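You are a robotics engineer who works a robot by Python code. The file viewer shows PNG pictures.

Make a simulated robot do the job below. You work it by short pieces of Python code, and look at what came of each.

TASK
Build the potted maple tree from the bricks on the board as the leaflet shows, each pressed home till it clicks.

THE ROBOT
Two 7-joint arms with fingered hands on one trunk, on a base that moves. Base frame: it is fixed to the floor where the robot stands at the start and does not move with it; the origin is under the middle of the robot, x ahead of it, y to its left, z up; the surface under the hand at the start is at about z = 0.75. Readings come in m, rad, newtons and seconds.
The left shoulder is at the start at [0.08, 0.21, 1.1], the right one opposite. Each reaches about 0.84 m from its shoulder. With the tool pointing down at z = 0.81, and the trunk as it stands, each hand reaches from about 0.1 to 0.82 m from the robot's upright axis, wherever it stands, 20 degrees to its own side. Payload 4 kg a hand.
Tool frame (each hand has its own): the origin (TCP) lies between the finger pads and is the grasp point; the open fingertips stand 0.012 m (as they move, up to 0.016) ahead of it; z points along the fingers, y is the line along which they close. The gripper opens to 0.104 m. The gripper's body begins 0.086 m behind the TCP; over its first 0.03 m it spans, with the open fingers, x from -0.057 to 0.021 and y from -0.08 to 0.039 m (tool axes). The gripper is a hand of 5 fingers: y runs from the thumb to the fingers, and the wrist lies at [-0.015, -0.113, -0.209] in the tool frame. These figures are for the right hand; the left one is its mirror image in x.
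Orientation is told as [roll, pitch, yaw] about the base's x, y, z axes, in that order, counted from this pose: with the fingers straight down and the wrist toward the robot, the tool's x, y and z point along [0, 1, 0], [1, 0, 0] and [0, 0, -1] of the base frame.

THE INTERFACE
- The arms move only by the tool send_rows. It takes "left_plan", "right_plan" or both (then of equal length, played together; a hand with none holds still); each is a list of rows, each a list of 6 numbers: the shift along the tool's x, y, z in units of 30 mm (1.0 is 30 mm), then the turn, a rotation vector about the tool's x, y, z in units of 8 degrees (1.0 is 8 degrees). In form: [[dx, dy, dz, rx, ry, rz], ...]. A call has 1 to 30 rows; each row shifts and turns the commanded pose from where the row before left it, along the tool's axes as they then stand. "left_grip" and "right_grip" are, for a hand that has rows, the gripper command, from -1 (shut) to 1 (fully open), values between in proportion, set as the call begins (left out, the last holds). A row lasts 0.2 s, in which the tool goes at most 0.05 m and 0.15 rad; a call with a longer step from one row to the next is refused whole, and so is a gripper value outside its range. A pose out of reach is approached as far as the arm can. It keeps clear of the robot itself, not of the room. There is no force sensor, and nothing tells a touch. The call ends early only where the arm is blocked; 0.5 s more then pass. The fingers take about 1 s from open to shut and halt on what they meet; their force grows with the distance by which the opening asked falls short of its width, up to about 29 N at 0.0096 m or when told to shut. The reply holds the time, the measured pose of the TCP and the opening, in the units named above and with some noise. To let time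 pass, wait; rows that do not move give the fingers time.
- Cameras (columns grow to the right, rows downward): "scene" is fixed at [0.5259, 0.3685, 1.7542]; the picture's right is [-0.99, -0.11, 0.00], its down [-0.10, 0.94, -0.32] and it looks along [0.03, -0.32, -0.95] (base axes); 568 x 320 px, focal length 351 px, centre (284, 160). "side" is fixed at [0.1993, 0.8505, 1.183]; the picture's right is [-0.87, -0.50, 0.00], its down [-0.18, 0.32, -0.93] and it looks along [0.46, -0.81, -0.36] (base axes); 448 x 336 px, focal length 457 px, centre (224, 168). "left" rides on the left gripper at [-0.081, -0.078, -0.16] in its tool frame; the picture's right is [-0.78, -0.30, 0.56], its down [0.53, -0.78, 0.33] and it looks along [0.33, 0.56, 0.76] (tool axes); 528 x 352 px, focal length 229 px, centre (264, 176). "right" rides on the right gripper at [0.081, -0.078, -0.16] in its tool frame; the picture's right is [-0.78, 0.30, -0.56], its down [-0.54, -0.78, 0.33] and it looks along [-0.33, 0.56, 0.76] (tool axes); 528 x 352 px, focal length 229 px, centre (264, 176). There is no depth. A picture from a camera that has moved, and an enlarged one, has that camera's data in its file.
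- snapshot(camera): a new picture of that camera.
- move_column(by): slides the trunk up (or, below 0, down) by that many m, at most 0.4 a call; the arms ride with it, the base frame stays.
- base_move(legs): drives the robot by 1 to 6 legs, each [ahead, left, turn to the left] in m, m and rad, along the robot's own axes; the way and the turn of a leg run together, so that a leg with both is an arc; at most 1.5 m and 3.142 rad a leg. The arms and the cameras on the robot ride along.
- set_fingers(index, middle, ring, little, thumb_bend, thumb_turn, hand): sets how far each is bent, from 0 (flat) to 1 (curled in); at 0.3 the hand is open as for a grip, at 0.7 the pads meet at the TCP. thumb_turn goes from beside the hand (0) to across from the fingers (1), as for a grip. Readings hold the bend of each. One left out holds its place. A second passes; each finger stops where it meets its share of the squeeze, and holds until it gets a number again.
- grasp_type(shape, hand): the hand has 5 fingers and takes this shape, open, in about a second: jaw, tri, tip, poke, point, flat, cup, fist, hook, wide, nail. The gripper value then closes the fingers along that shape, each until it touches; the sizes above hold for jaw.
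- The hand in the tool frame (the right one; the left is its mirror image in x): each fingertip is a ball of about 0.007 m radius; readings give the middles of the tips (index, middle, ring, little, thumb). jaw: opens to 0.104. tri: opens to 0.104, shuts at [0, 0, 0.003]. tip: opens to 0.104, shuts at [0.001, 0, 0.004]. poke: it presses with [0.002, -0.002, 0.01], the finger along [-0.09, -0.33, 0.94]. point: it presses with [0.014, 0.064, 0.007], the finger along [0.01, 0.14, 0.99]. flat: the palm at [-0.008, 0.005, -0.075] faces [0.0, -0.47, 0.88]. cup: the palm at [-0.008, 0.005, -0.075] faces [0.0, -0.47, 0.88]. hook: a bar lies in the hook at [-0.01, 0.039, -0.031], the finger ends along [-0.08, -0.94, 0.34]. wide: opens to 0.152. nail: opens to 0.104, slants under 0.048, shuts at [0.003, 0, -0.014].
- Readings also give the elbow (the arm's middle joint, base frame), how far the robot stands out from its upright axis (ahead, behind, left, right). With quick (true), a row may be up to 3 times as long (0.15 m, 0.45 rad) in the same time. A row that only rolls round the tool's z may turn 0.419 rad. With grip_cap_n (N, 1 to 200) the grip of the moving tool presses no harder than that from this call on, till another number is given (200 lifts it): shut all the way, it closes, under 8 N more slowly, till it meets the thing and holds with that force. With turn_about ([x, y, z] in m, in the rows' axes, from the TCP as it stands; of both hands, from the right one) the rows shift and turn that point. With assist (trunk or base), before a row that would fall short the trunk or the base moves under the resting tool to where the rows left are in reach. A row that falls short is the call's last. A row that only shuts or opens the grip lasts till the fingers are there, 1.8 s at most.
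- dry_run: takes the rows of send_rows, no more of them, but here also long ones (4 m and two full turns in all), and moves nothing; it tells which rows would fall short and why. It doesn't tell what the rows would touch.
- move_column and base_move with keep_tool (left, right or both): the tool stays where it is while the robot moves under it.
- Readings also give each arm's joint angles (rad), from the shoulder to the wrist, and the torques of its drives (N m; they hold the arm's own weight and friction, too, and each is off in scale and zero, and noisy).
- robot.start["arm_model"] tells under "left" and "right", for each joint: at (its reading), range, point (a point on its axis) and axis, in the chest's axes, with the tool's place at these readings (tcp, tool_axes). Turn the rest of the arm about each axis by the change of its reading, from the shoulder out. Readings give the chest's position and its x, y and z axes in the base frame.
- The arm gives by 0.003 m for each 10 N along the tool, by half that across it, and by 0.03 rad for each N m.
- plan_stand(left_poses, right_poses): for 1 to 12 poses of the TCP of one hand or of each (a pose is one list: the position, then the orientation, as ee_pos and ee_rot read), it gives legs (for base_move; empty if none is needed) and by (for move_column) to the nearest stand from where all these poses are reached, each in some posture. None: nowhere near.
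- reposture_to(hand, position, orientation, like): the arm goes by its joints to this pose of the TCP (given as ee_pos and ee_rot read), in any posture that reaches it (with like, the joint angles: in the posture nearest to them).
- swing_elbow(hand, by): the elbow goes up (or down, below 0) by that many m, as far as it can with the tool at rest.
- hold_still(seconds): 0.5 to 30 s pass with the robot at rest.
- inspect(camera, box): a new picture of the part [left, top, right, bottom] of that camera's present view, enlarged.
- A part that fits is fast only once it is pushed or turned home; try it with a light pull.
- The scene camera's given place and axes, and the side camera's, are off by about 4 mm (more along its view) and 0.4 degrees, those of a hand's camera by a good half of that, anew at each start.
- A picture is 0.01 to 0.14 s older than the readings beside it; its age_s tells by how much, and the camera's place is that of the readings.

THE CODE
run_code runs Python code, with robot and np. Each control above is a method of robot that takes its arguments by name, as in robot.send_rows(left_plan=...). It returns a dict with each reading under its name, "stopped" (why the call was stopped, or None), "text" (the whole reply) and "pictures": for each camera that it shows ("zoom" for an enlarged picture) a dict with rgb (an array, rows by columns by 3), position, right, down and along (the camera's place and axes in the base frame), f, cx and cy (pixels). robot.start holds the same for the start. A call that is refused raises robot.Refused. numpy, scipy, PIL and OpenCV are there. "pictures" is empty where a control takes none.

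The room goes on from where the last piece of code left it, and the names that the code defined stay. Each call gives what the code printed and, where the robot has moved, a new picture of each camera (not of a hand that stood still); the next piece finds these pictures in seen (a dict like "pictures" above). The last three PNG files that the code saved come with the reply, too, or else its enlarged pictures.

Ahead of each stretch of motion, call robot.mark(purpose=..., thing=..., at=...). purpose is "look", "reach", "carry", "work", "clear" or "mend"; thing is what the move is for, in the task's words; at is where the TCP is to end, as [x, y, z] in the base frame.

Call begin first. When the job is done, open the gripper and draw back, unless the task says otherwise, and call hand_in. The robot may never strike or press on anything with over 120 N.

Request:
begin()

```text
The code runs in /workdir/runs/start0.
clock: 0.0
left_ee_pos: [0.4214, 0.3035, 1.0615]
left_ee_rot: [-0.003, 0.002, 0.0]
left_gripper_width: 0.1036
left_shape: jaw
left_bend: [0.3, 0.3, 0.3, 0.3, 0.3, 0.97]
left_fingertips: [[-0.0066, 0.0579, 0.0034], [0.011, 0.0599, 0.0045], [0.0282, 0.06, -0.0003], [0.0427, 0.0572, -0.0187], [0.0, -0.0583, 0.0017]]
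left_joint angles: [1.07, 1.401, -0.621, 1.951, 1.255, -2.012, 0.545]
left_joint torques: [0.6, 10.63, 1.72, -1.28, -0.47, 0.81, 0.06]
left_elbow: [0.2125, 0.4738, 1.032]
right_ee_pos: [0.469, -0.1267, 0.9768]
right_ee_rot: [0.001, 0.001, -0.001]
right_gripper_width: 0.1034
right_shape: jaw
right_bend: [0.3, 0.3, 0.3, 0.3, 0.3, 0.97]
right_fingertips: [[0.0048, 0.0584, 0.003], [-0.0107, 0.0594, 0.0042], [-0.0283, 0.0587, -0.0001], [-0.0438, 0.0564, -0.0188], [0.0004, -0.06, 0.0021]]
right_joint angles: [-0.778, 1.023, 0.625, 1.986, -0.742, -2.014, -0.398]
right_joint torques: [-0.22, 13.75, -2.11, 1.12, 0.37, 0.79, -0.08]
right_elbow: [0.2475, -0.0265, 0.9336]
trunk travel left (down, up): [-0.475, 0.365]
robot x, y, heading: [-0.0033, 0.0032, -0.003]
stands out: [0.545, 0.27, 0.55, 0.3]
chest position: [0.0033, 0.0012, 1.1001]
chest axes: [[1.0, 0.0, -0.0023], [0.0, 1.0, -0.0013], [0.0023, 0.0013, 1.0]]
at 0 s; pictures: scene, right, left, side
```

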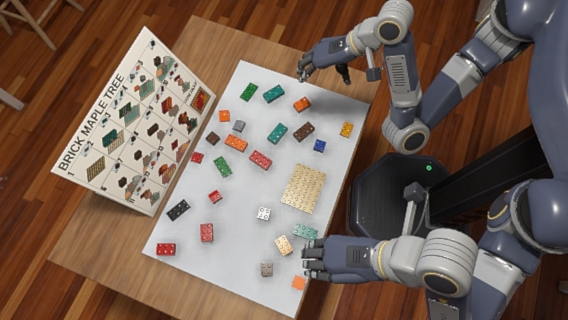

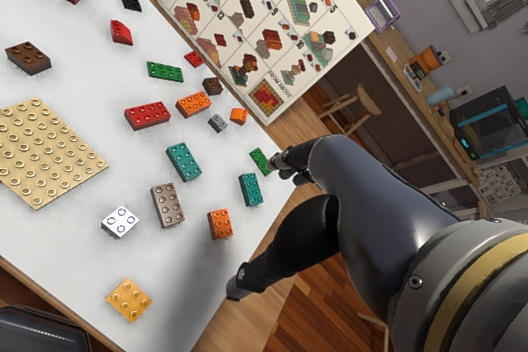

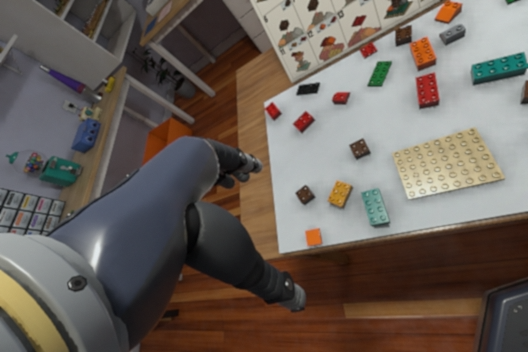

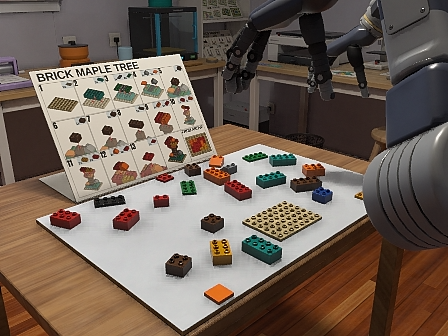

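```python
import numpy as np, cv2
from PIL import Image
print(robot.start.keys())
for k,v in robot.start['pictures'].items():
    print(k, v['rgb'].shape, {a:v[a] for a in v if a!='rgb'})
r=robot.inspect(camera='side', box=[25,55,225,205])
z=r['pictures']['zoom']; print(z['rgb'].shape, {a:z[a] for a in z if a!='rgb'}); print(r['text'])
Image.fromarray(z['rgb']).save('a.png')
print(robot.start['arm_model'])
```

```text
dict_keys(['stopped', 'text', 'clock', 'left_ee_pos', 'left_ee_rot', 'left_gripper_width', 'left_shape', 'left_bend', 'left_fingertips', 'left_joint angles', 'left_joint torques', 'left_elbow', 'right_ee_pos', 'right_ee_rot', 'right_gripper_width', 'right_shape', 'right_bend', 'right_fingertips', 'right_joint angles', 'right_joint torques', 'right_elbow', 'trunk travel left (down, up)', 'robot x, y, heading', 'stands out', 'chest position', 'chest axes', 'pictures', 'arm_model'])
scene (320, 568, 3) {'position': array([0.5259, 0.3685, 1.7542]), 'right': array([-0.9941, -0.1088,  0.    ]), 'down': array([-0.103 ,  0.9415, -0.3209]), 'along': array([ 0.0349, -0.319 , -0.9471]), 'f': 351.2, 'cx': 284.0, 'cy': 160.0, 'age_s': 0.044}
right (352, 528, 3) {'position': array([ 0.3899, -0.047 ,  1.1364]), 'right': array([ 0.2968, -0.7766,  0.5557]), 'down': array([-0.7777, -0.5342, -0.3313]), 'along': array([ 0.5541, -0.3338, -0.7625]), 'f': 228.6, 'cx': 264.0, 'cy': 176.0, 'age_s': 0.018}
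left (352, 528, 3) {'position': array([0.3448, 0.2221, 1.2209]), 'right': array([-0.296 , -0.7768, -0.5559]), 'down': array([-0.7779,  0.5338, -0.3316]), 'along': array([ 0.5543,  0.3343, -0.7622]), 'f': 228.6, 'cx': 264.0, 'cy': 176.0, 'age_s': 0.024}
side (336, 448, 3) {'position': array([0.1993, 0.8505, 1.183 ]), 'right': array([-0.8686, -0.4956,  0.    ]), 'down': array([-0.1808,  0.3169, -0.9311]), 'along': array([ 0.4614, -0.8087, -0.3649]), 'f': 456.7, 'cx': 224.0, 'cy': 168.0, 'age_s': 0.042}
(336, 448, 3) {'position': array([0.1993, 0.8505, 1.183 ]), 'right': array([-0.8686, -0.4956,  0.    ]), 'down': array([-0.1808,  0.3169, -0.9311]), 'along': array([ 0.4614, -0.8087, -0.3649]), 'f': 1023.1, 'cx': 445.8, 'cy': 253.1, 'age_s': 0.042}
2.24 times; it has an f, cx and cy of its own
{'left': {'at': [1.07041, 1.4008, -0.62064, 1.95198, 1.25419, -2.01289, 0.54472], 'range': [[-1.8675, 1.8675], [-1.15192, 2.16421], [-2.56563, 2.56563], [0.03491, 2.56563], [-2.86234, 2.86234], [-2.00713, 2.00713], [-3.00197, 3.00197]], 'point': [[0.0773, 0.2085, 0.0705], [0.0774, 0.2086, 0.0005], [0.12, 0.2864, -0.0145], [0.2079, 0.4712, -0.0656], [0.2292, 0.4113, 0.009], [0.302, 0.3155, 0.1737], [0.3443, 0.3156, 0.118]], 'axis': [[-0.0023, -0.0013, 1.0], [0.8774, -0.4798, 0.0014], [-0.4733, -0.8649, 0.167], [0.6679, -0.476, -0.5722], [-0.3571, 0.4696, -0.8075], [-0.4126, -0.8548, -0.3147], [-0.6046, -0.0013, 0.7965]], 'slides': [False, False, False, False, False, False, False], 'tcp': [0.4162, 0.3008, -0.0351], 'tool_axes': [[-0.0001, 1.0, 0.0016], [1.0, 0.0001, 0.0035], [0.0035, 0.0016, -1.0]]}, 'right': {'at': [-0.77807, 1.02224, 0.62518, 1.98566, -0.74107, -2.01341, -0.39881], 'range': [[-1.8675, 1.8675], [-1.15192, 2.16421], [-2.56563, 2.56563], [0.03491, 2.56563], [-2.86234, 2.86234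], [-2.00713, 2.00713], [-3.00197, 3.00197]], 'point': [[0.0773, -0.2115, 0.07], [0.0774, -0.2114, 0.0], [0.1323, -0.1575, -0.0467], [0.246, -0.0291, -0.1696], [0.2679, -0.073, -0.0847], [0.3504, -0.1449, 0.0875], [0.3927, -0.1448, 0.0317]], 'axis': [[0.0023, 0.0013, -1.0], [0.7018, -0.7123, 0.0007], [0.6091, 0.5996, -0.5192], [0.3529, -0.7911, -0.4996], [0.4045, -0.3525, 0.8439], [-0.3092, -0.9211, -0.2365], [0.6045, 0.0016, -0.7966]], 'slides': [False, False, False, False, False, False, False], 'tcp': [0.4646, -0.1295, -0.1214], 'tool_axes': [[-0.0001, 1.0, 0.002], [1.0, 0.0001, 0.0033], [0.0033, 0.002, -1.0]]}}
at 0 s; pictures: a.png
```

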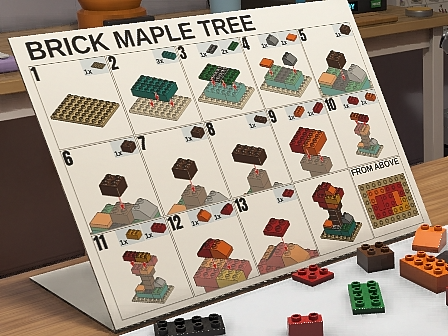

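```python
def zoom(cam, box, name=None, up=1):
    r=robot.inspect(camera=cam, box=[float(b) for b in box])
    z=r['pictures']['zoom']
    if name:
        im=Image.fromarray(z['rgb'])
        if up!=1: im=im.resize((int(im.width*up),int(im.height*up)),Image.LANCZOS)
        im.save(name)
    return z
z1=zoom('side',[32,72,107,128],'a.png',2.5)
z2=zoom('side',[85,70,160,126],'b.png',2.5)
z3=zoom('side',[135,62,210,118],'c.png',2.5)
```

```text
at 0 s; pictures: a.png, b.png, c.png
```

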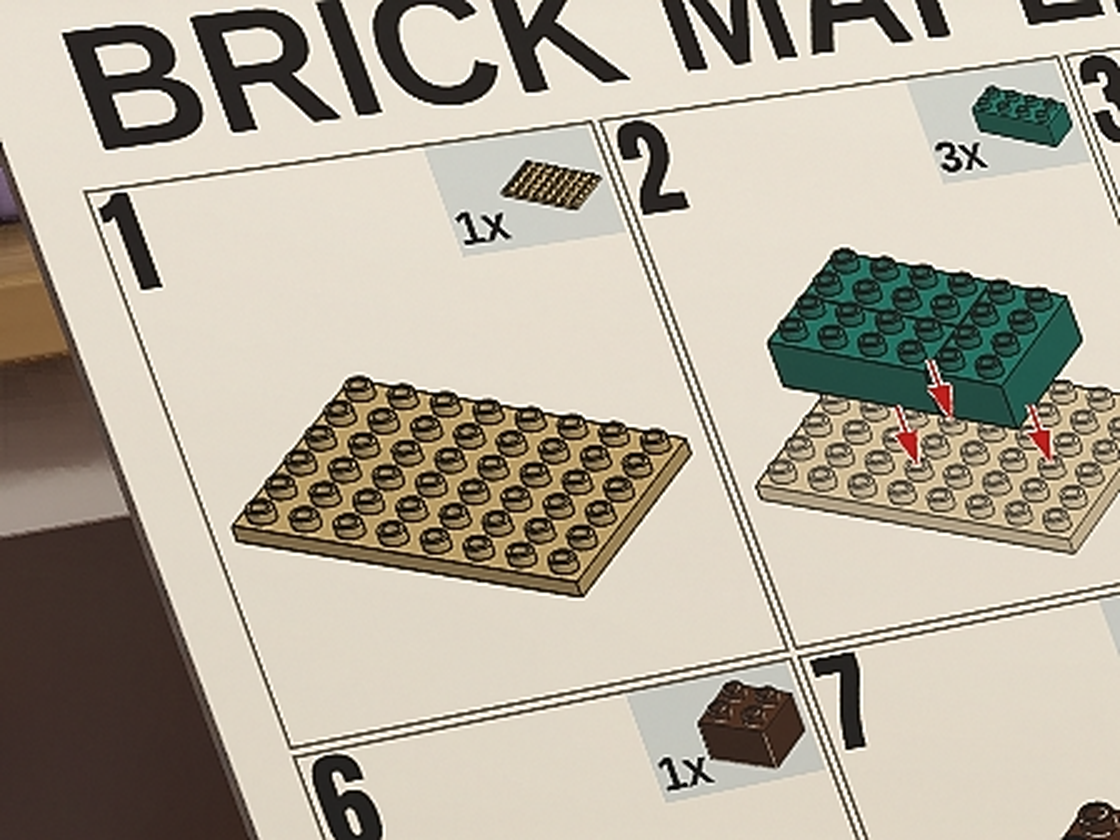

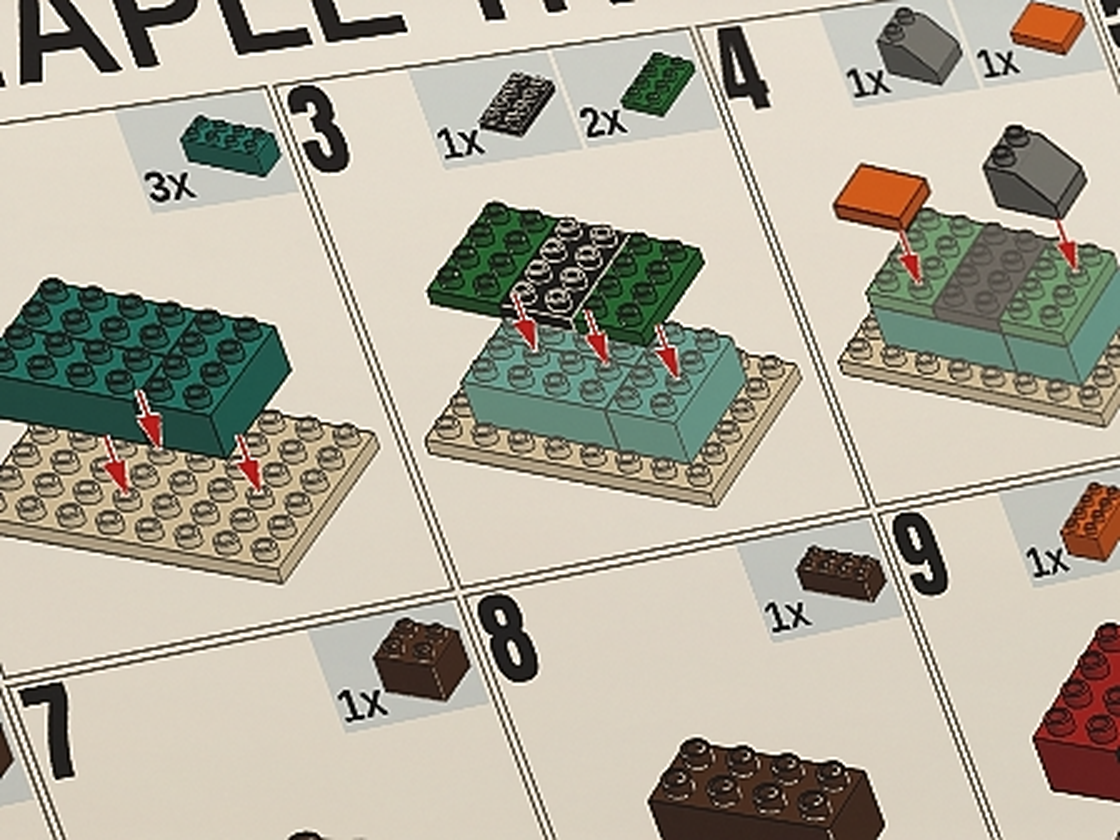

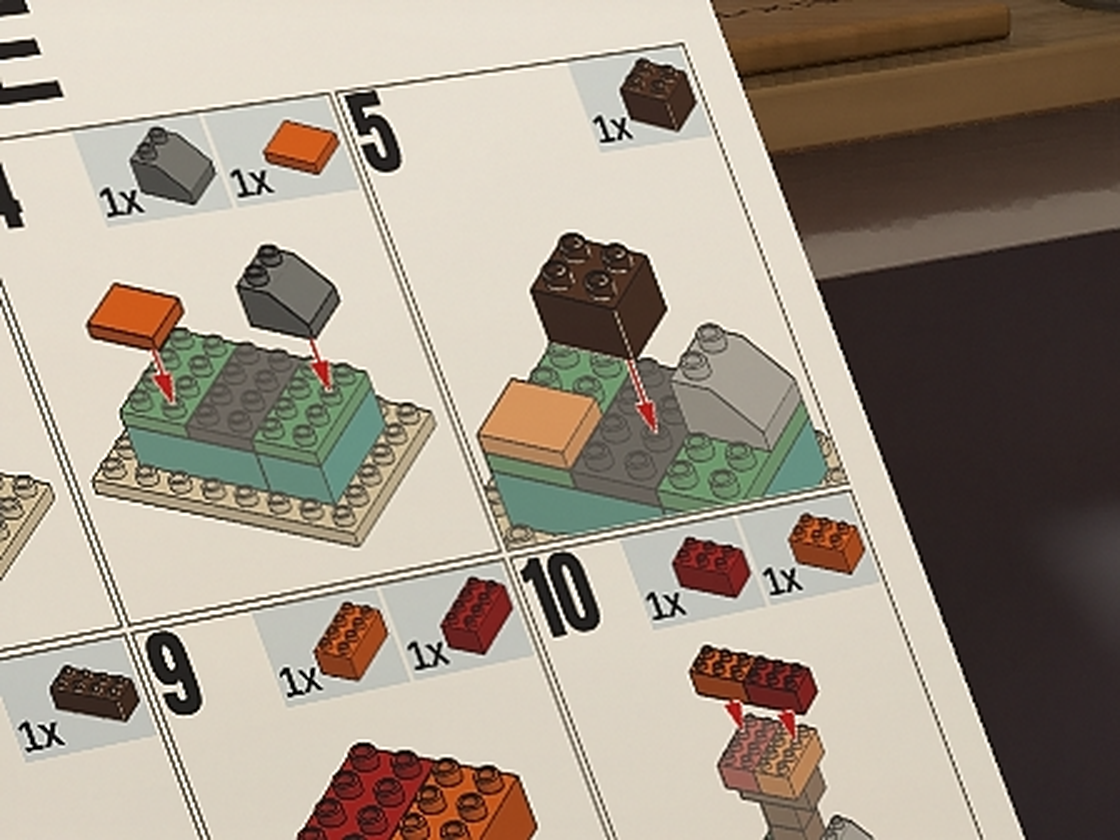

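```python
def mosaic(cam, box, s=6, avg=1):
    base=robot.snapshot(camera=cam)['pictures'][cam]
    H,W=base['rgb'].shape[:2]
    tw,th=W/s,H/s
    x0,y0,x1,y1=box
    out=np.zeros((int((y1-y0)*s),int((x1-x0)*s),3),np.float32); wt=np.zeros(out.shape[:2],np.float32)
    xs=np.arange(x0,x1,tw*0.9); ys=np.arange(y0,y1,th*0.9)
    for y in ys:
        for x in xs:
            xx=min(x,W-tw); yy=min(y,H-th)
            for a in range(avg):
                z=zoom(cam,[xx,yy,xx+tw,yy+th])
                k=z['f']/base['f']
                # zoom px u = (ub-cx)*k+z.cx ; out px = (ub-x0)*s
                M=np.array([[s/k,0,(base['cx']-x0)*s-z['cx']*s/k],[0,s/k,(base['cy']-y0)*s-z['cy']*s/k]])
                im=cv2.warpAffine(z['rgb'].astype(np.float32),M,(out.shape[1],out.shape[0]),flags=cv2.INTER_LINEAR)
                m=cv2.warpAffine(np.ones(z['rgb'].shape[:2],np.float32),M,(out.shape[1],out.shape[0]),flags=cv2.INTER_LINEAR)
                out+=im; wt+=m
    out/=np.maximum(wt,1e-3)[...,None]
    d=dict(base); d['rgb']=out.clip(0,255).astype(np.uint8); d['f']=base['f']*s; d['cx']=(base['cx']-x0)*s; d['cy']=(base['cy']-y0)*s
    return d
ml=mosaic('side',[25,55,225,205],6,2)
Image.fromarray(ml['rgb']).save('a.png')
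print(ml['rgb'].shape)
```

```text
(900, 1200, 3)
at 0 s; pictures: a.png
```

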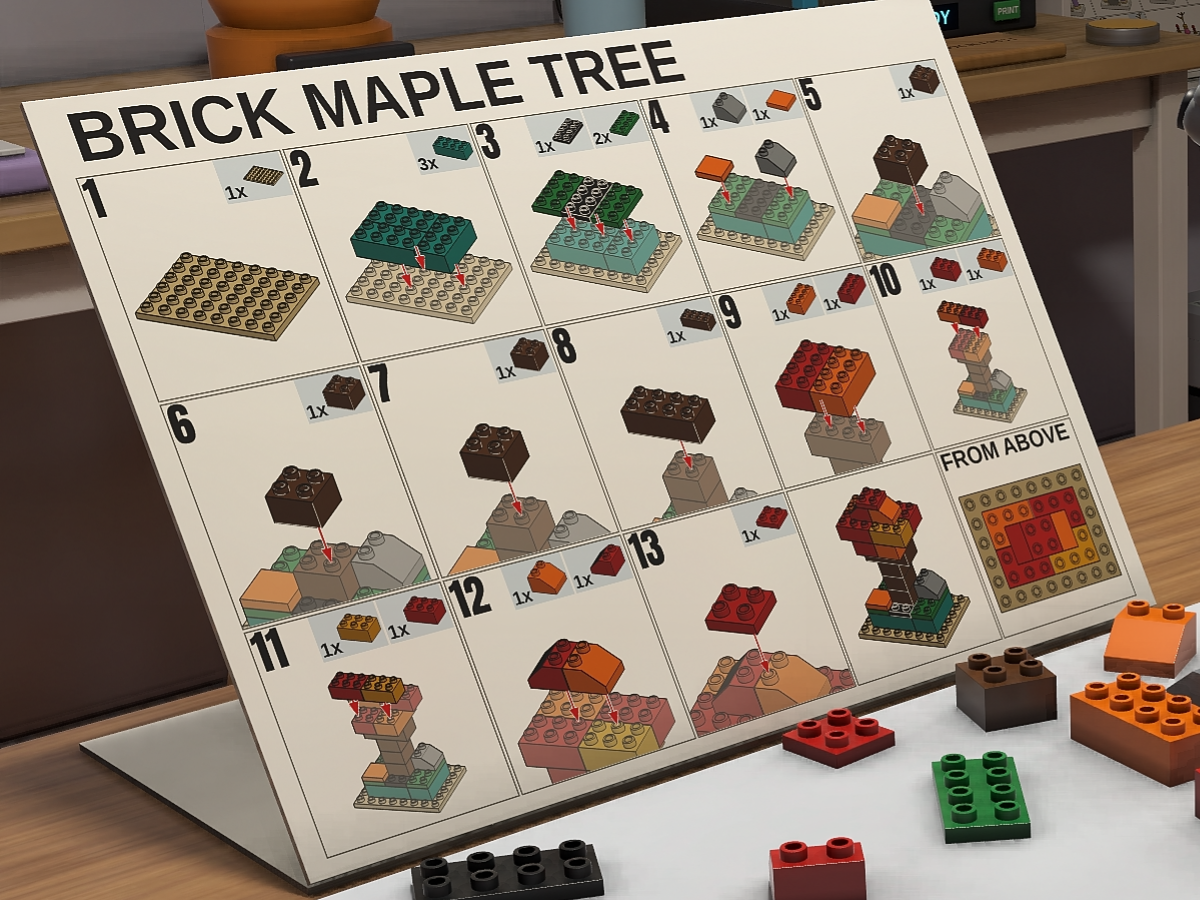

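```python
src=np.float32([[77,178],[936,58],[1136,597],[327,857]])
dst=np.float32([[0,0],[2500,0],[2500,1620],[0,1620]])
Hm=cv2.getPerspectiveTransform(src,dst)
rect=cv2.warpPerspective(ml['rgb'],Hm,(2500,1620),flags=cv2.INTER_CUBIC)
Image.fromarray(rect[0:1080,0:1500]).save('a.png')
Image.fromarray(rect[0:1080,1500:2500]).resize((1300,1404),Image.LANCZOS).save('b.png')
Image.fromarray(rect[1080:,0:1500]).save('c.png')
```

```text
at 0 s; pictures: a.png, b.png, c.png
```

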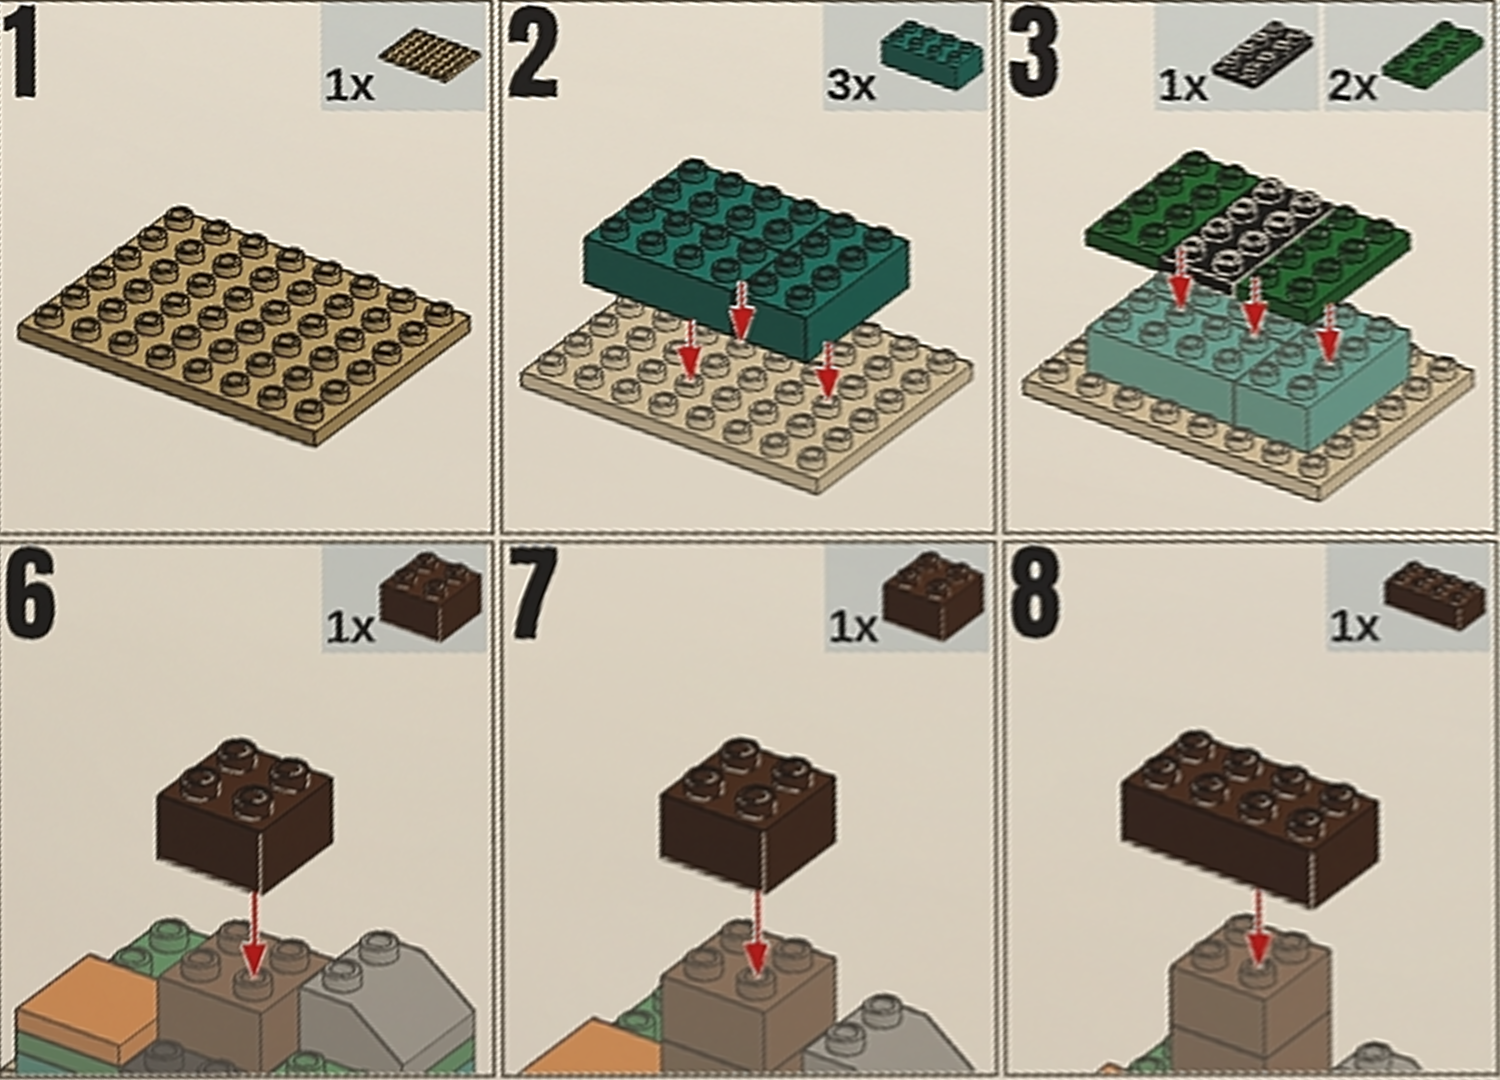

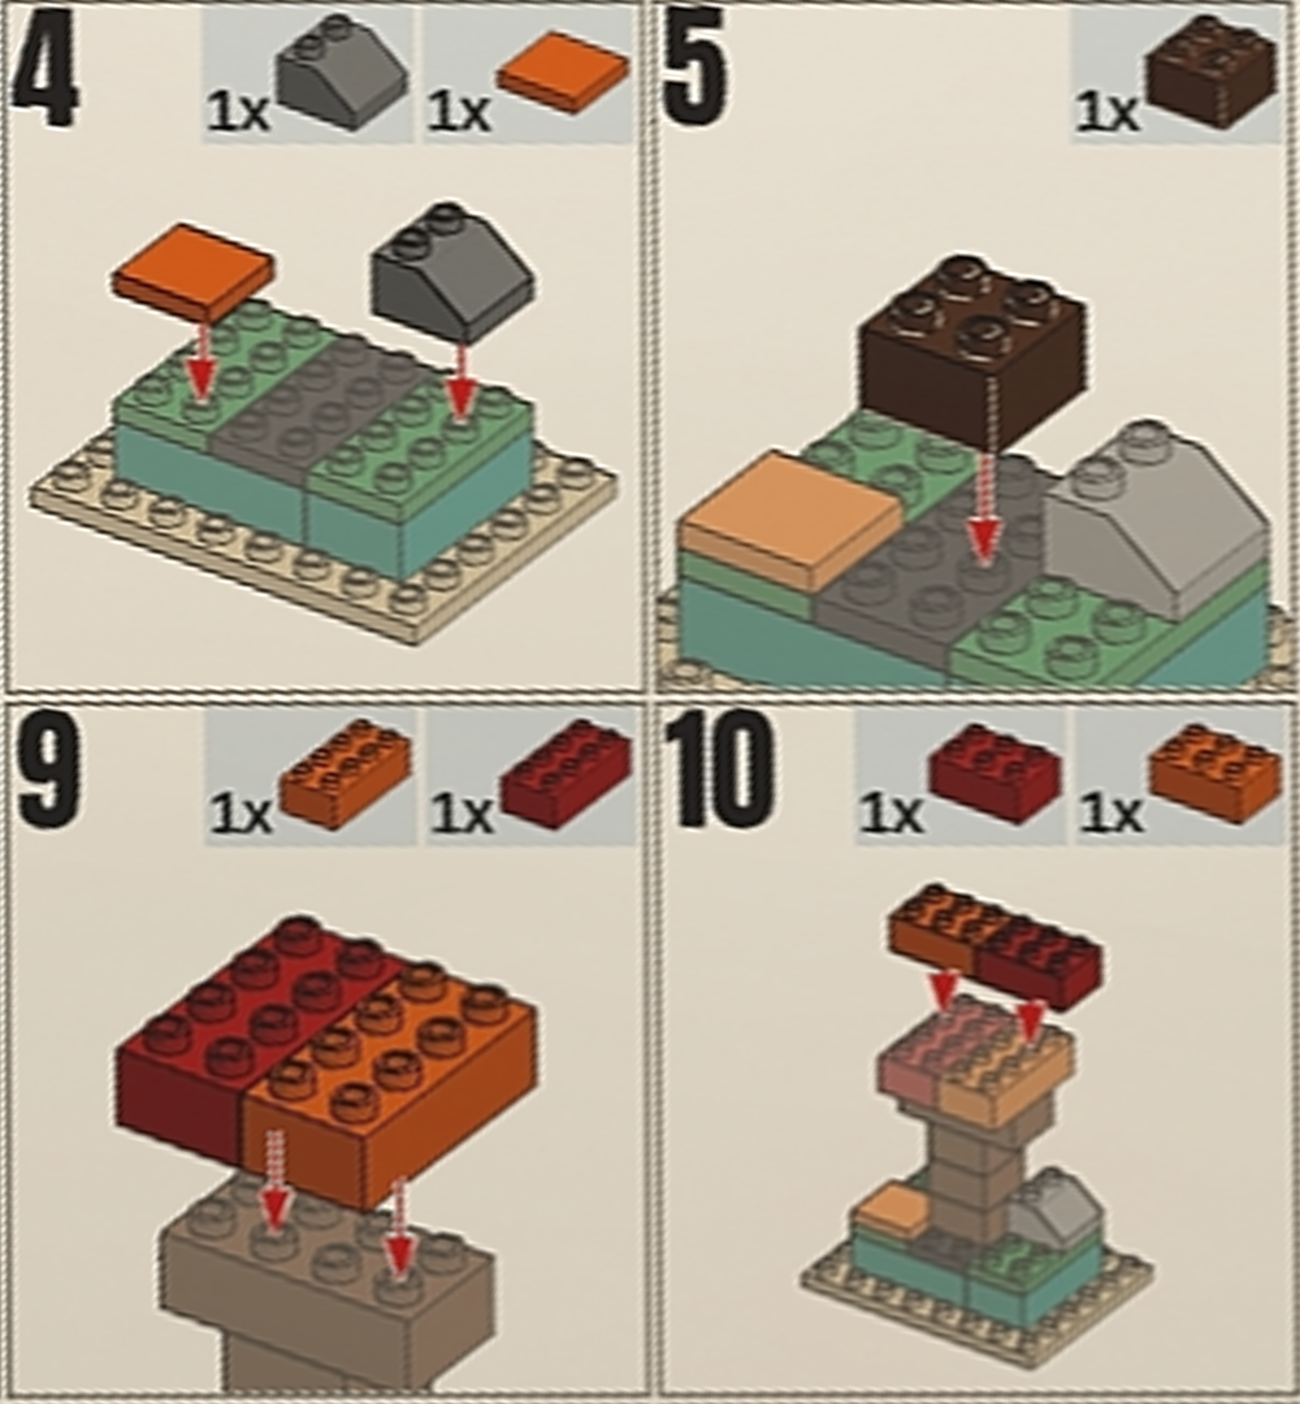

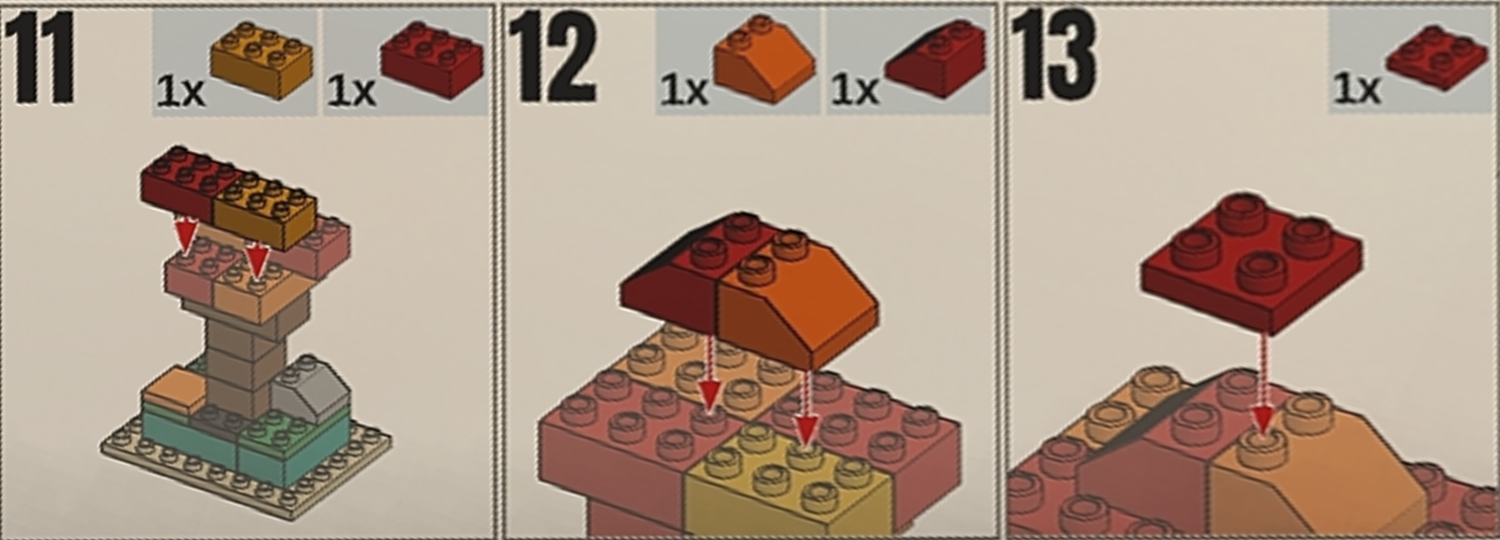

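```python
Image.fromarray(rect[1080:,1500:]).resize((1500,810),Image.LANCZOS).save('a.png')
ms=mosaic('scene',[135,50,375,320],6,1)
Image.fromarray(ms['rgb']).save('b.png')
md=mosaic('side',[30,140,380,336],5,1)
Image.fromarray(md['rgb']).save('c.png')
```

```text
at 0 s; pictures: a.png, b.png, c.png
```

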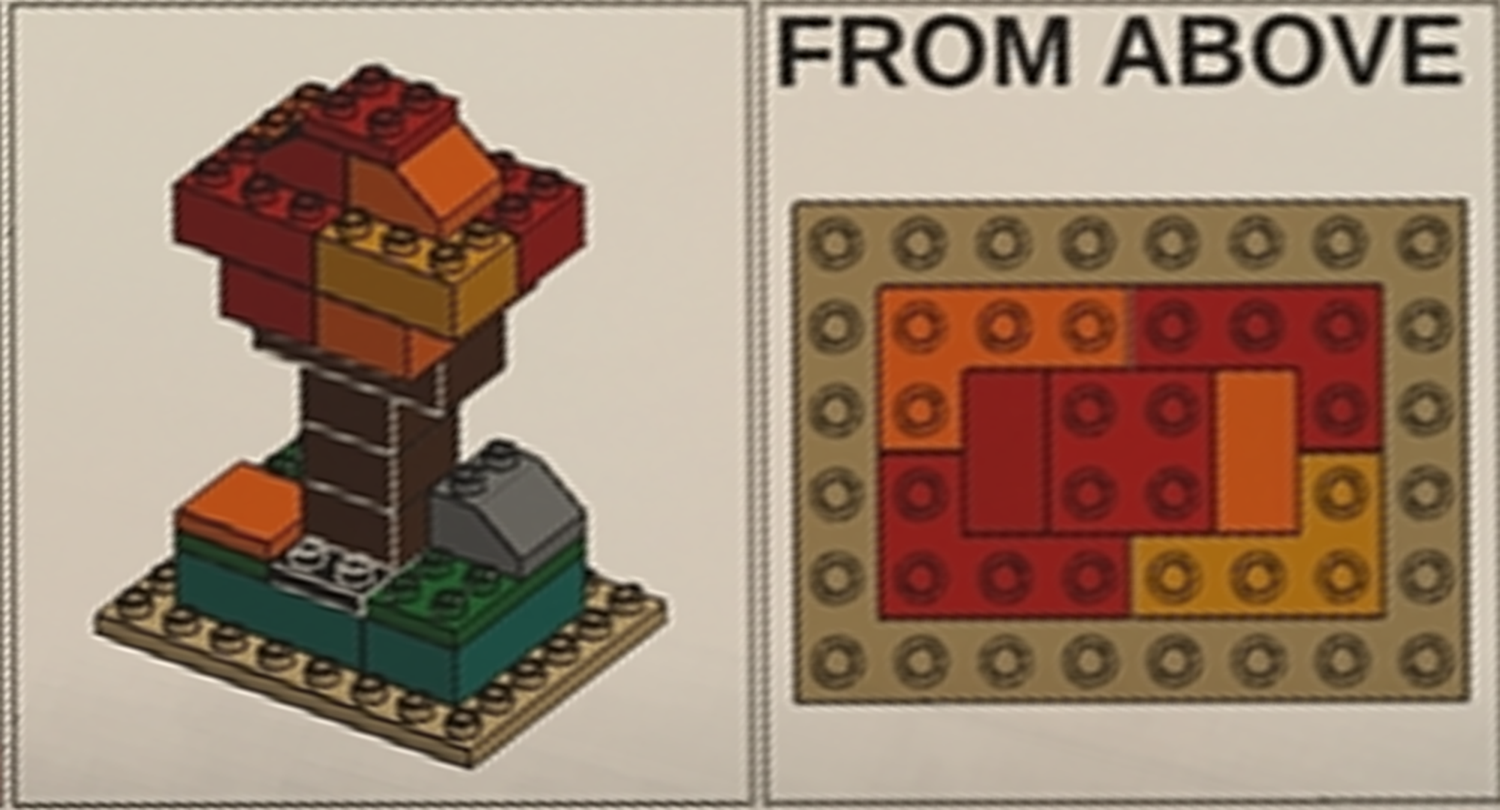

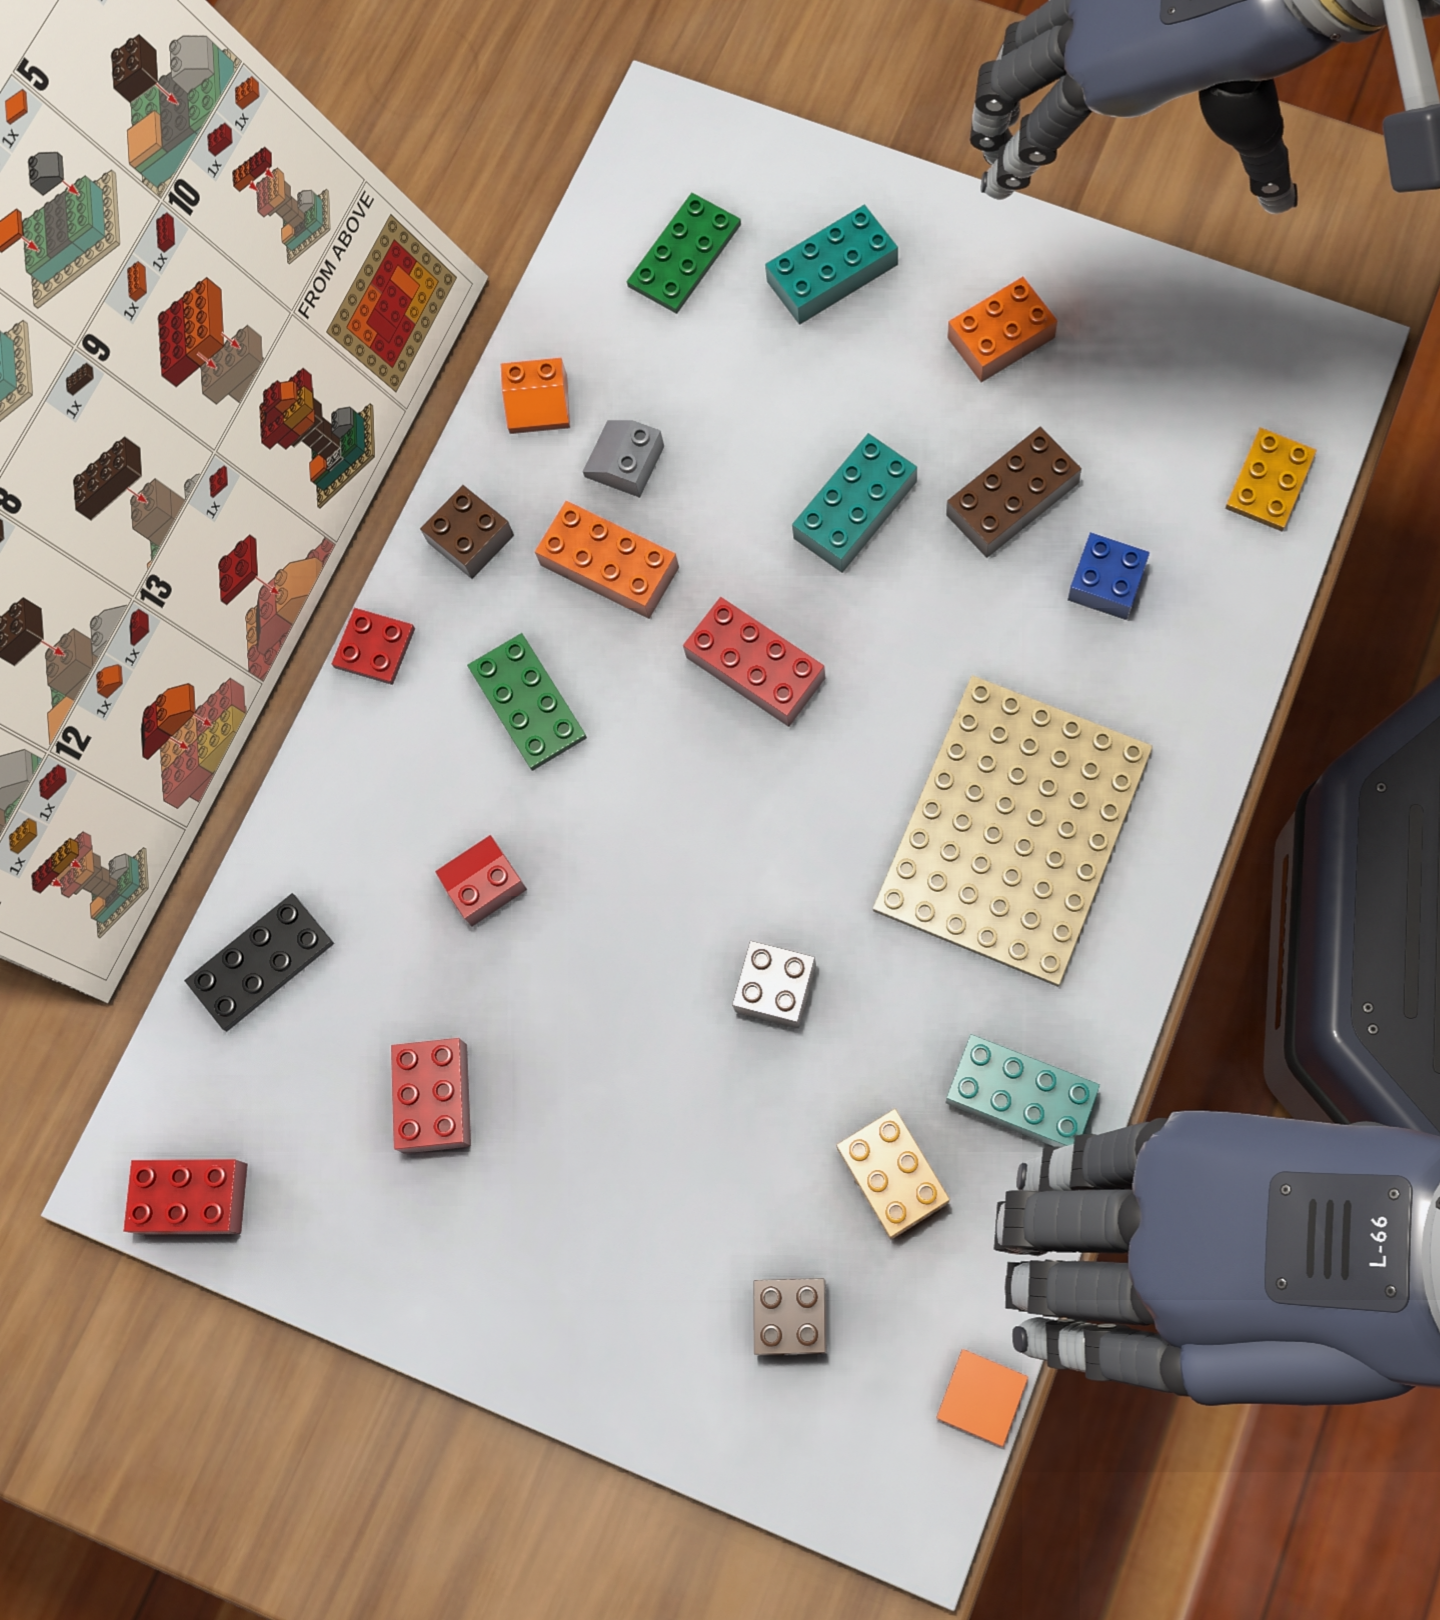

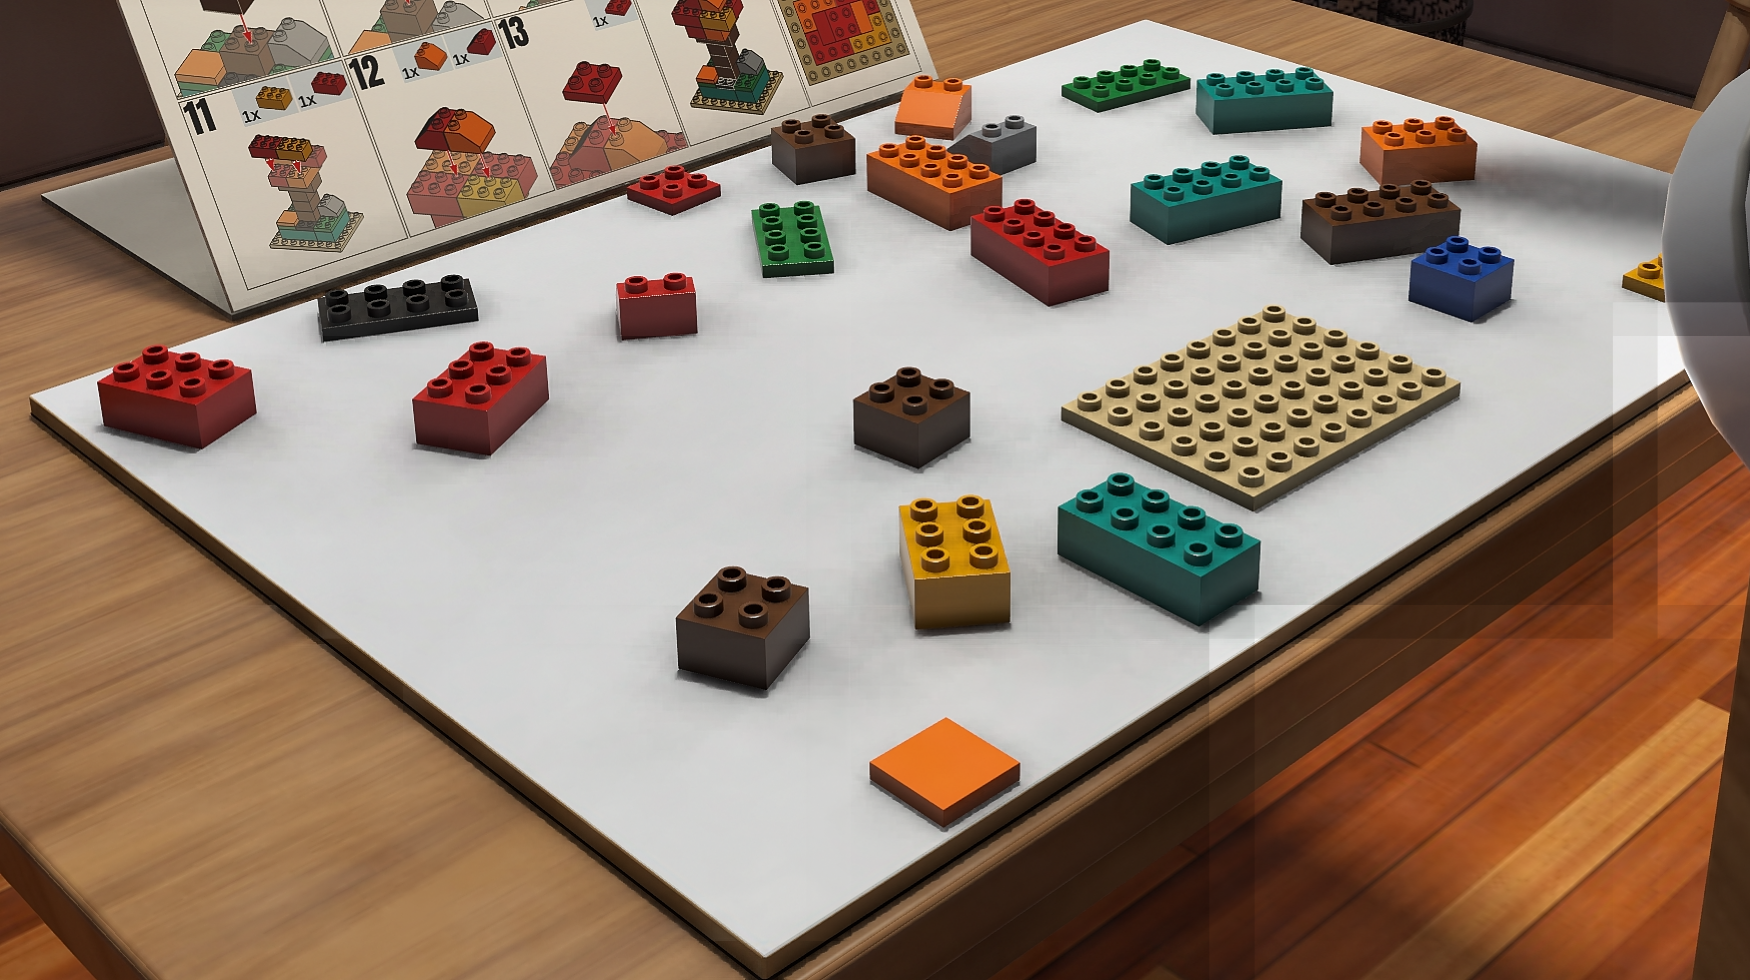

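```python
def ray(c,uv):
    d=c['along']+c['right']*(uv[0]-c['cx'])/c['f']+c['down']*(uv[1]-c['cy'])/c['f']
    return d/np.linalg.norm(d)
def tri(obs):
    A=np.zeros((3,3));b=np.zeros(3)
    for c,uv in obs:
        d=ray(c,uv);M=np.eye(3)-np.outer(d,d);A+=M;b+=M@c['position']
    p=np.linalg.solve(A,b)
    return p,[np.linalg.norm(np.cross(p-c['position'],ray(c,uv))) for c,uv in obs]
def proj(c,P):
    X=np.asarray(P)-c['position']
    z=X@c['along']
    return np.stack([c['cx']+c['f']*(X@c['right'])/z,c['cy']+c['f']*(X@c['down'])/z],-1)
def onz(c,uv,z):
    d=ray(c,uv);return c['position']+d*(z-c['position'][2])/d[2]
np.set_printoptions(precision=4,suppress=True,linewidth=160)
P=[]
for a,b in zip([(980,692),(1133,751),(1049,963),(893,898),(42,1216),(633,60),(956,1610),(980,1054),(1079,1092),(938,1417),(1003,1445)],[(1273,313),(1433,376),(1250,475),(1088,400),(31,398),(1146,19),(765,957),(1120,479),(1229,529),(870,764),(945,809)]):
    p,e=tri([(ms,a),(md,b)]);P.append(p);print(p,np.round(e,4))
print(np.linalg.norm(P[0]-P[1])/5,np.linalg.norm(P[1]-P[2])/7,np.linalg.norm(P[2]-P[3])/5,np.linalg.norm(P[3]-P[0])/7)
mr=mosaic('right',[0,0,330,340],4,1); Image.fromarray(mr['rgb']).save('a.png')
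mlf=mosaic('left',[250,0,528,260],5,1); Image.fromarray(mlf['rgb']).save('b.png')
```

```text
[0.516  0.0479 0.7711] [0.0028 0.0028]
[0.4393 0.0701 0.7714] [0.0026 0.0026]
[0.4708 0.1776 0.7718] [0.0029 0.0029]
[0.5473 0.1547 0.7716] [0.0026 0.0026]
[0.9182 0.341  0.7612] [0.0026 0.0026]
[ 0.7402 -0.298   0.7625] [0.0033 0.0033]
[0.487  0.46   0.7628] [0.0023 0.0023]
[0.4995 0.2254 0.7859] [0.0028 0.0028]
[0.4532 0.2377 0.7863] [0.0028 0.0028]
[0.5026 0.3829 0.7683] [0.0024 0.0024]
[0.4728 0.3911 0.7692] [0.0028 0.0028]
0.015950001696336744 0.016012155583254705 0.015968288980825657 0.015900134735320908
at 0 s; pictures: a.png, b.png
```

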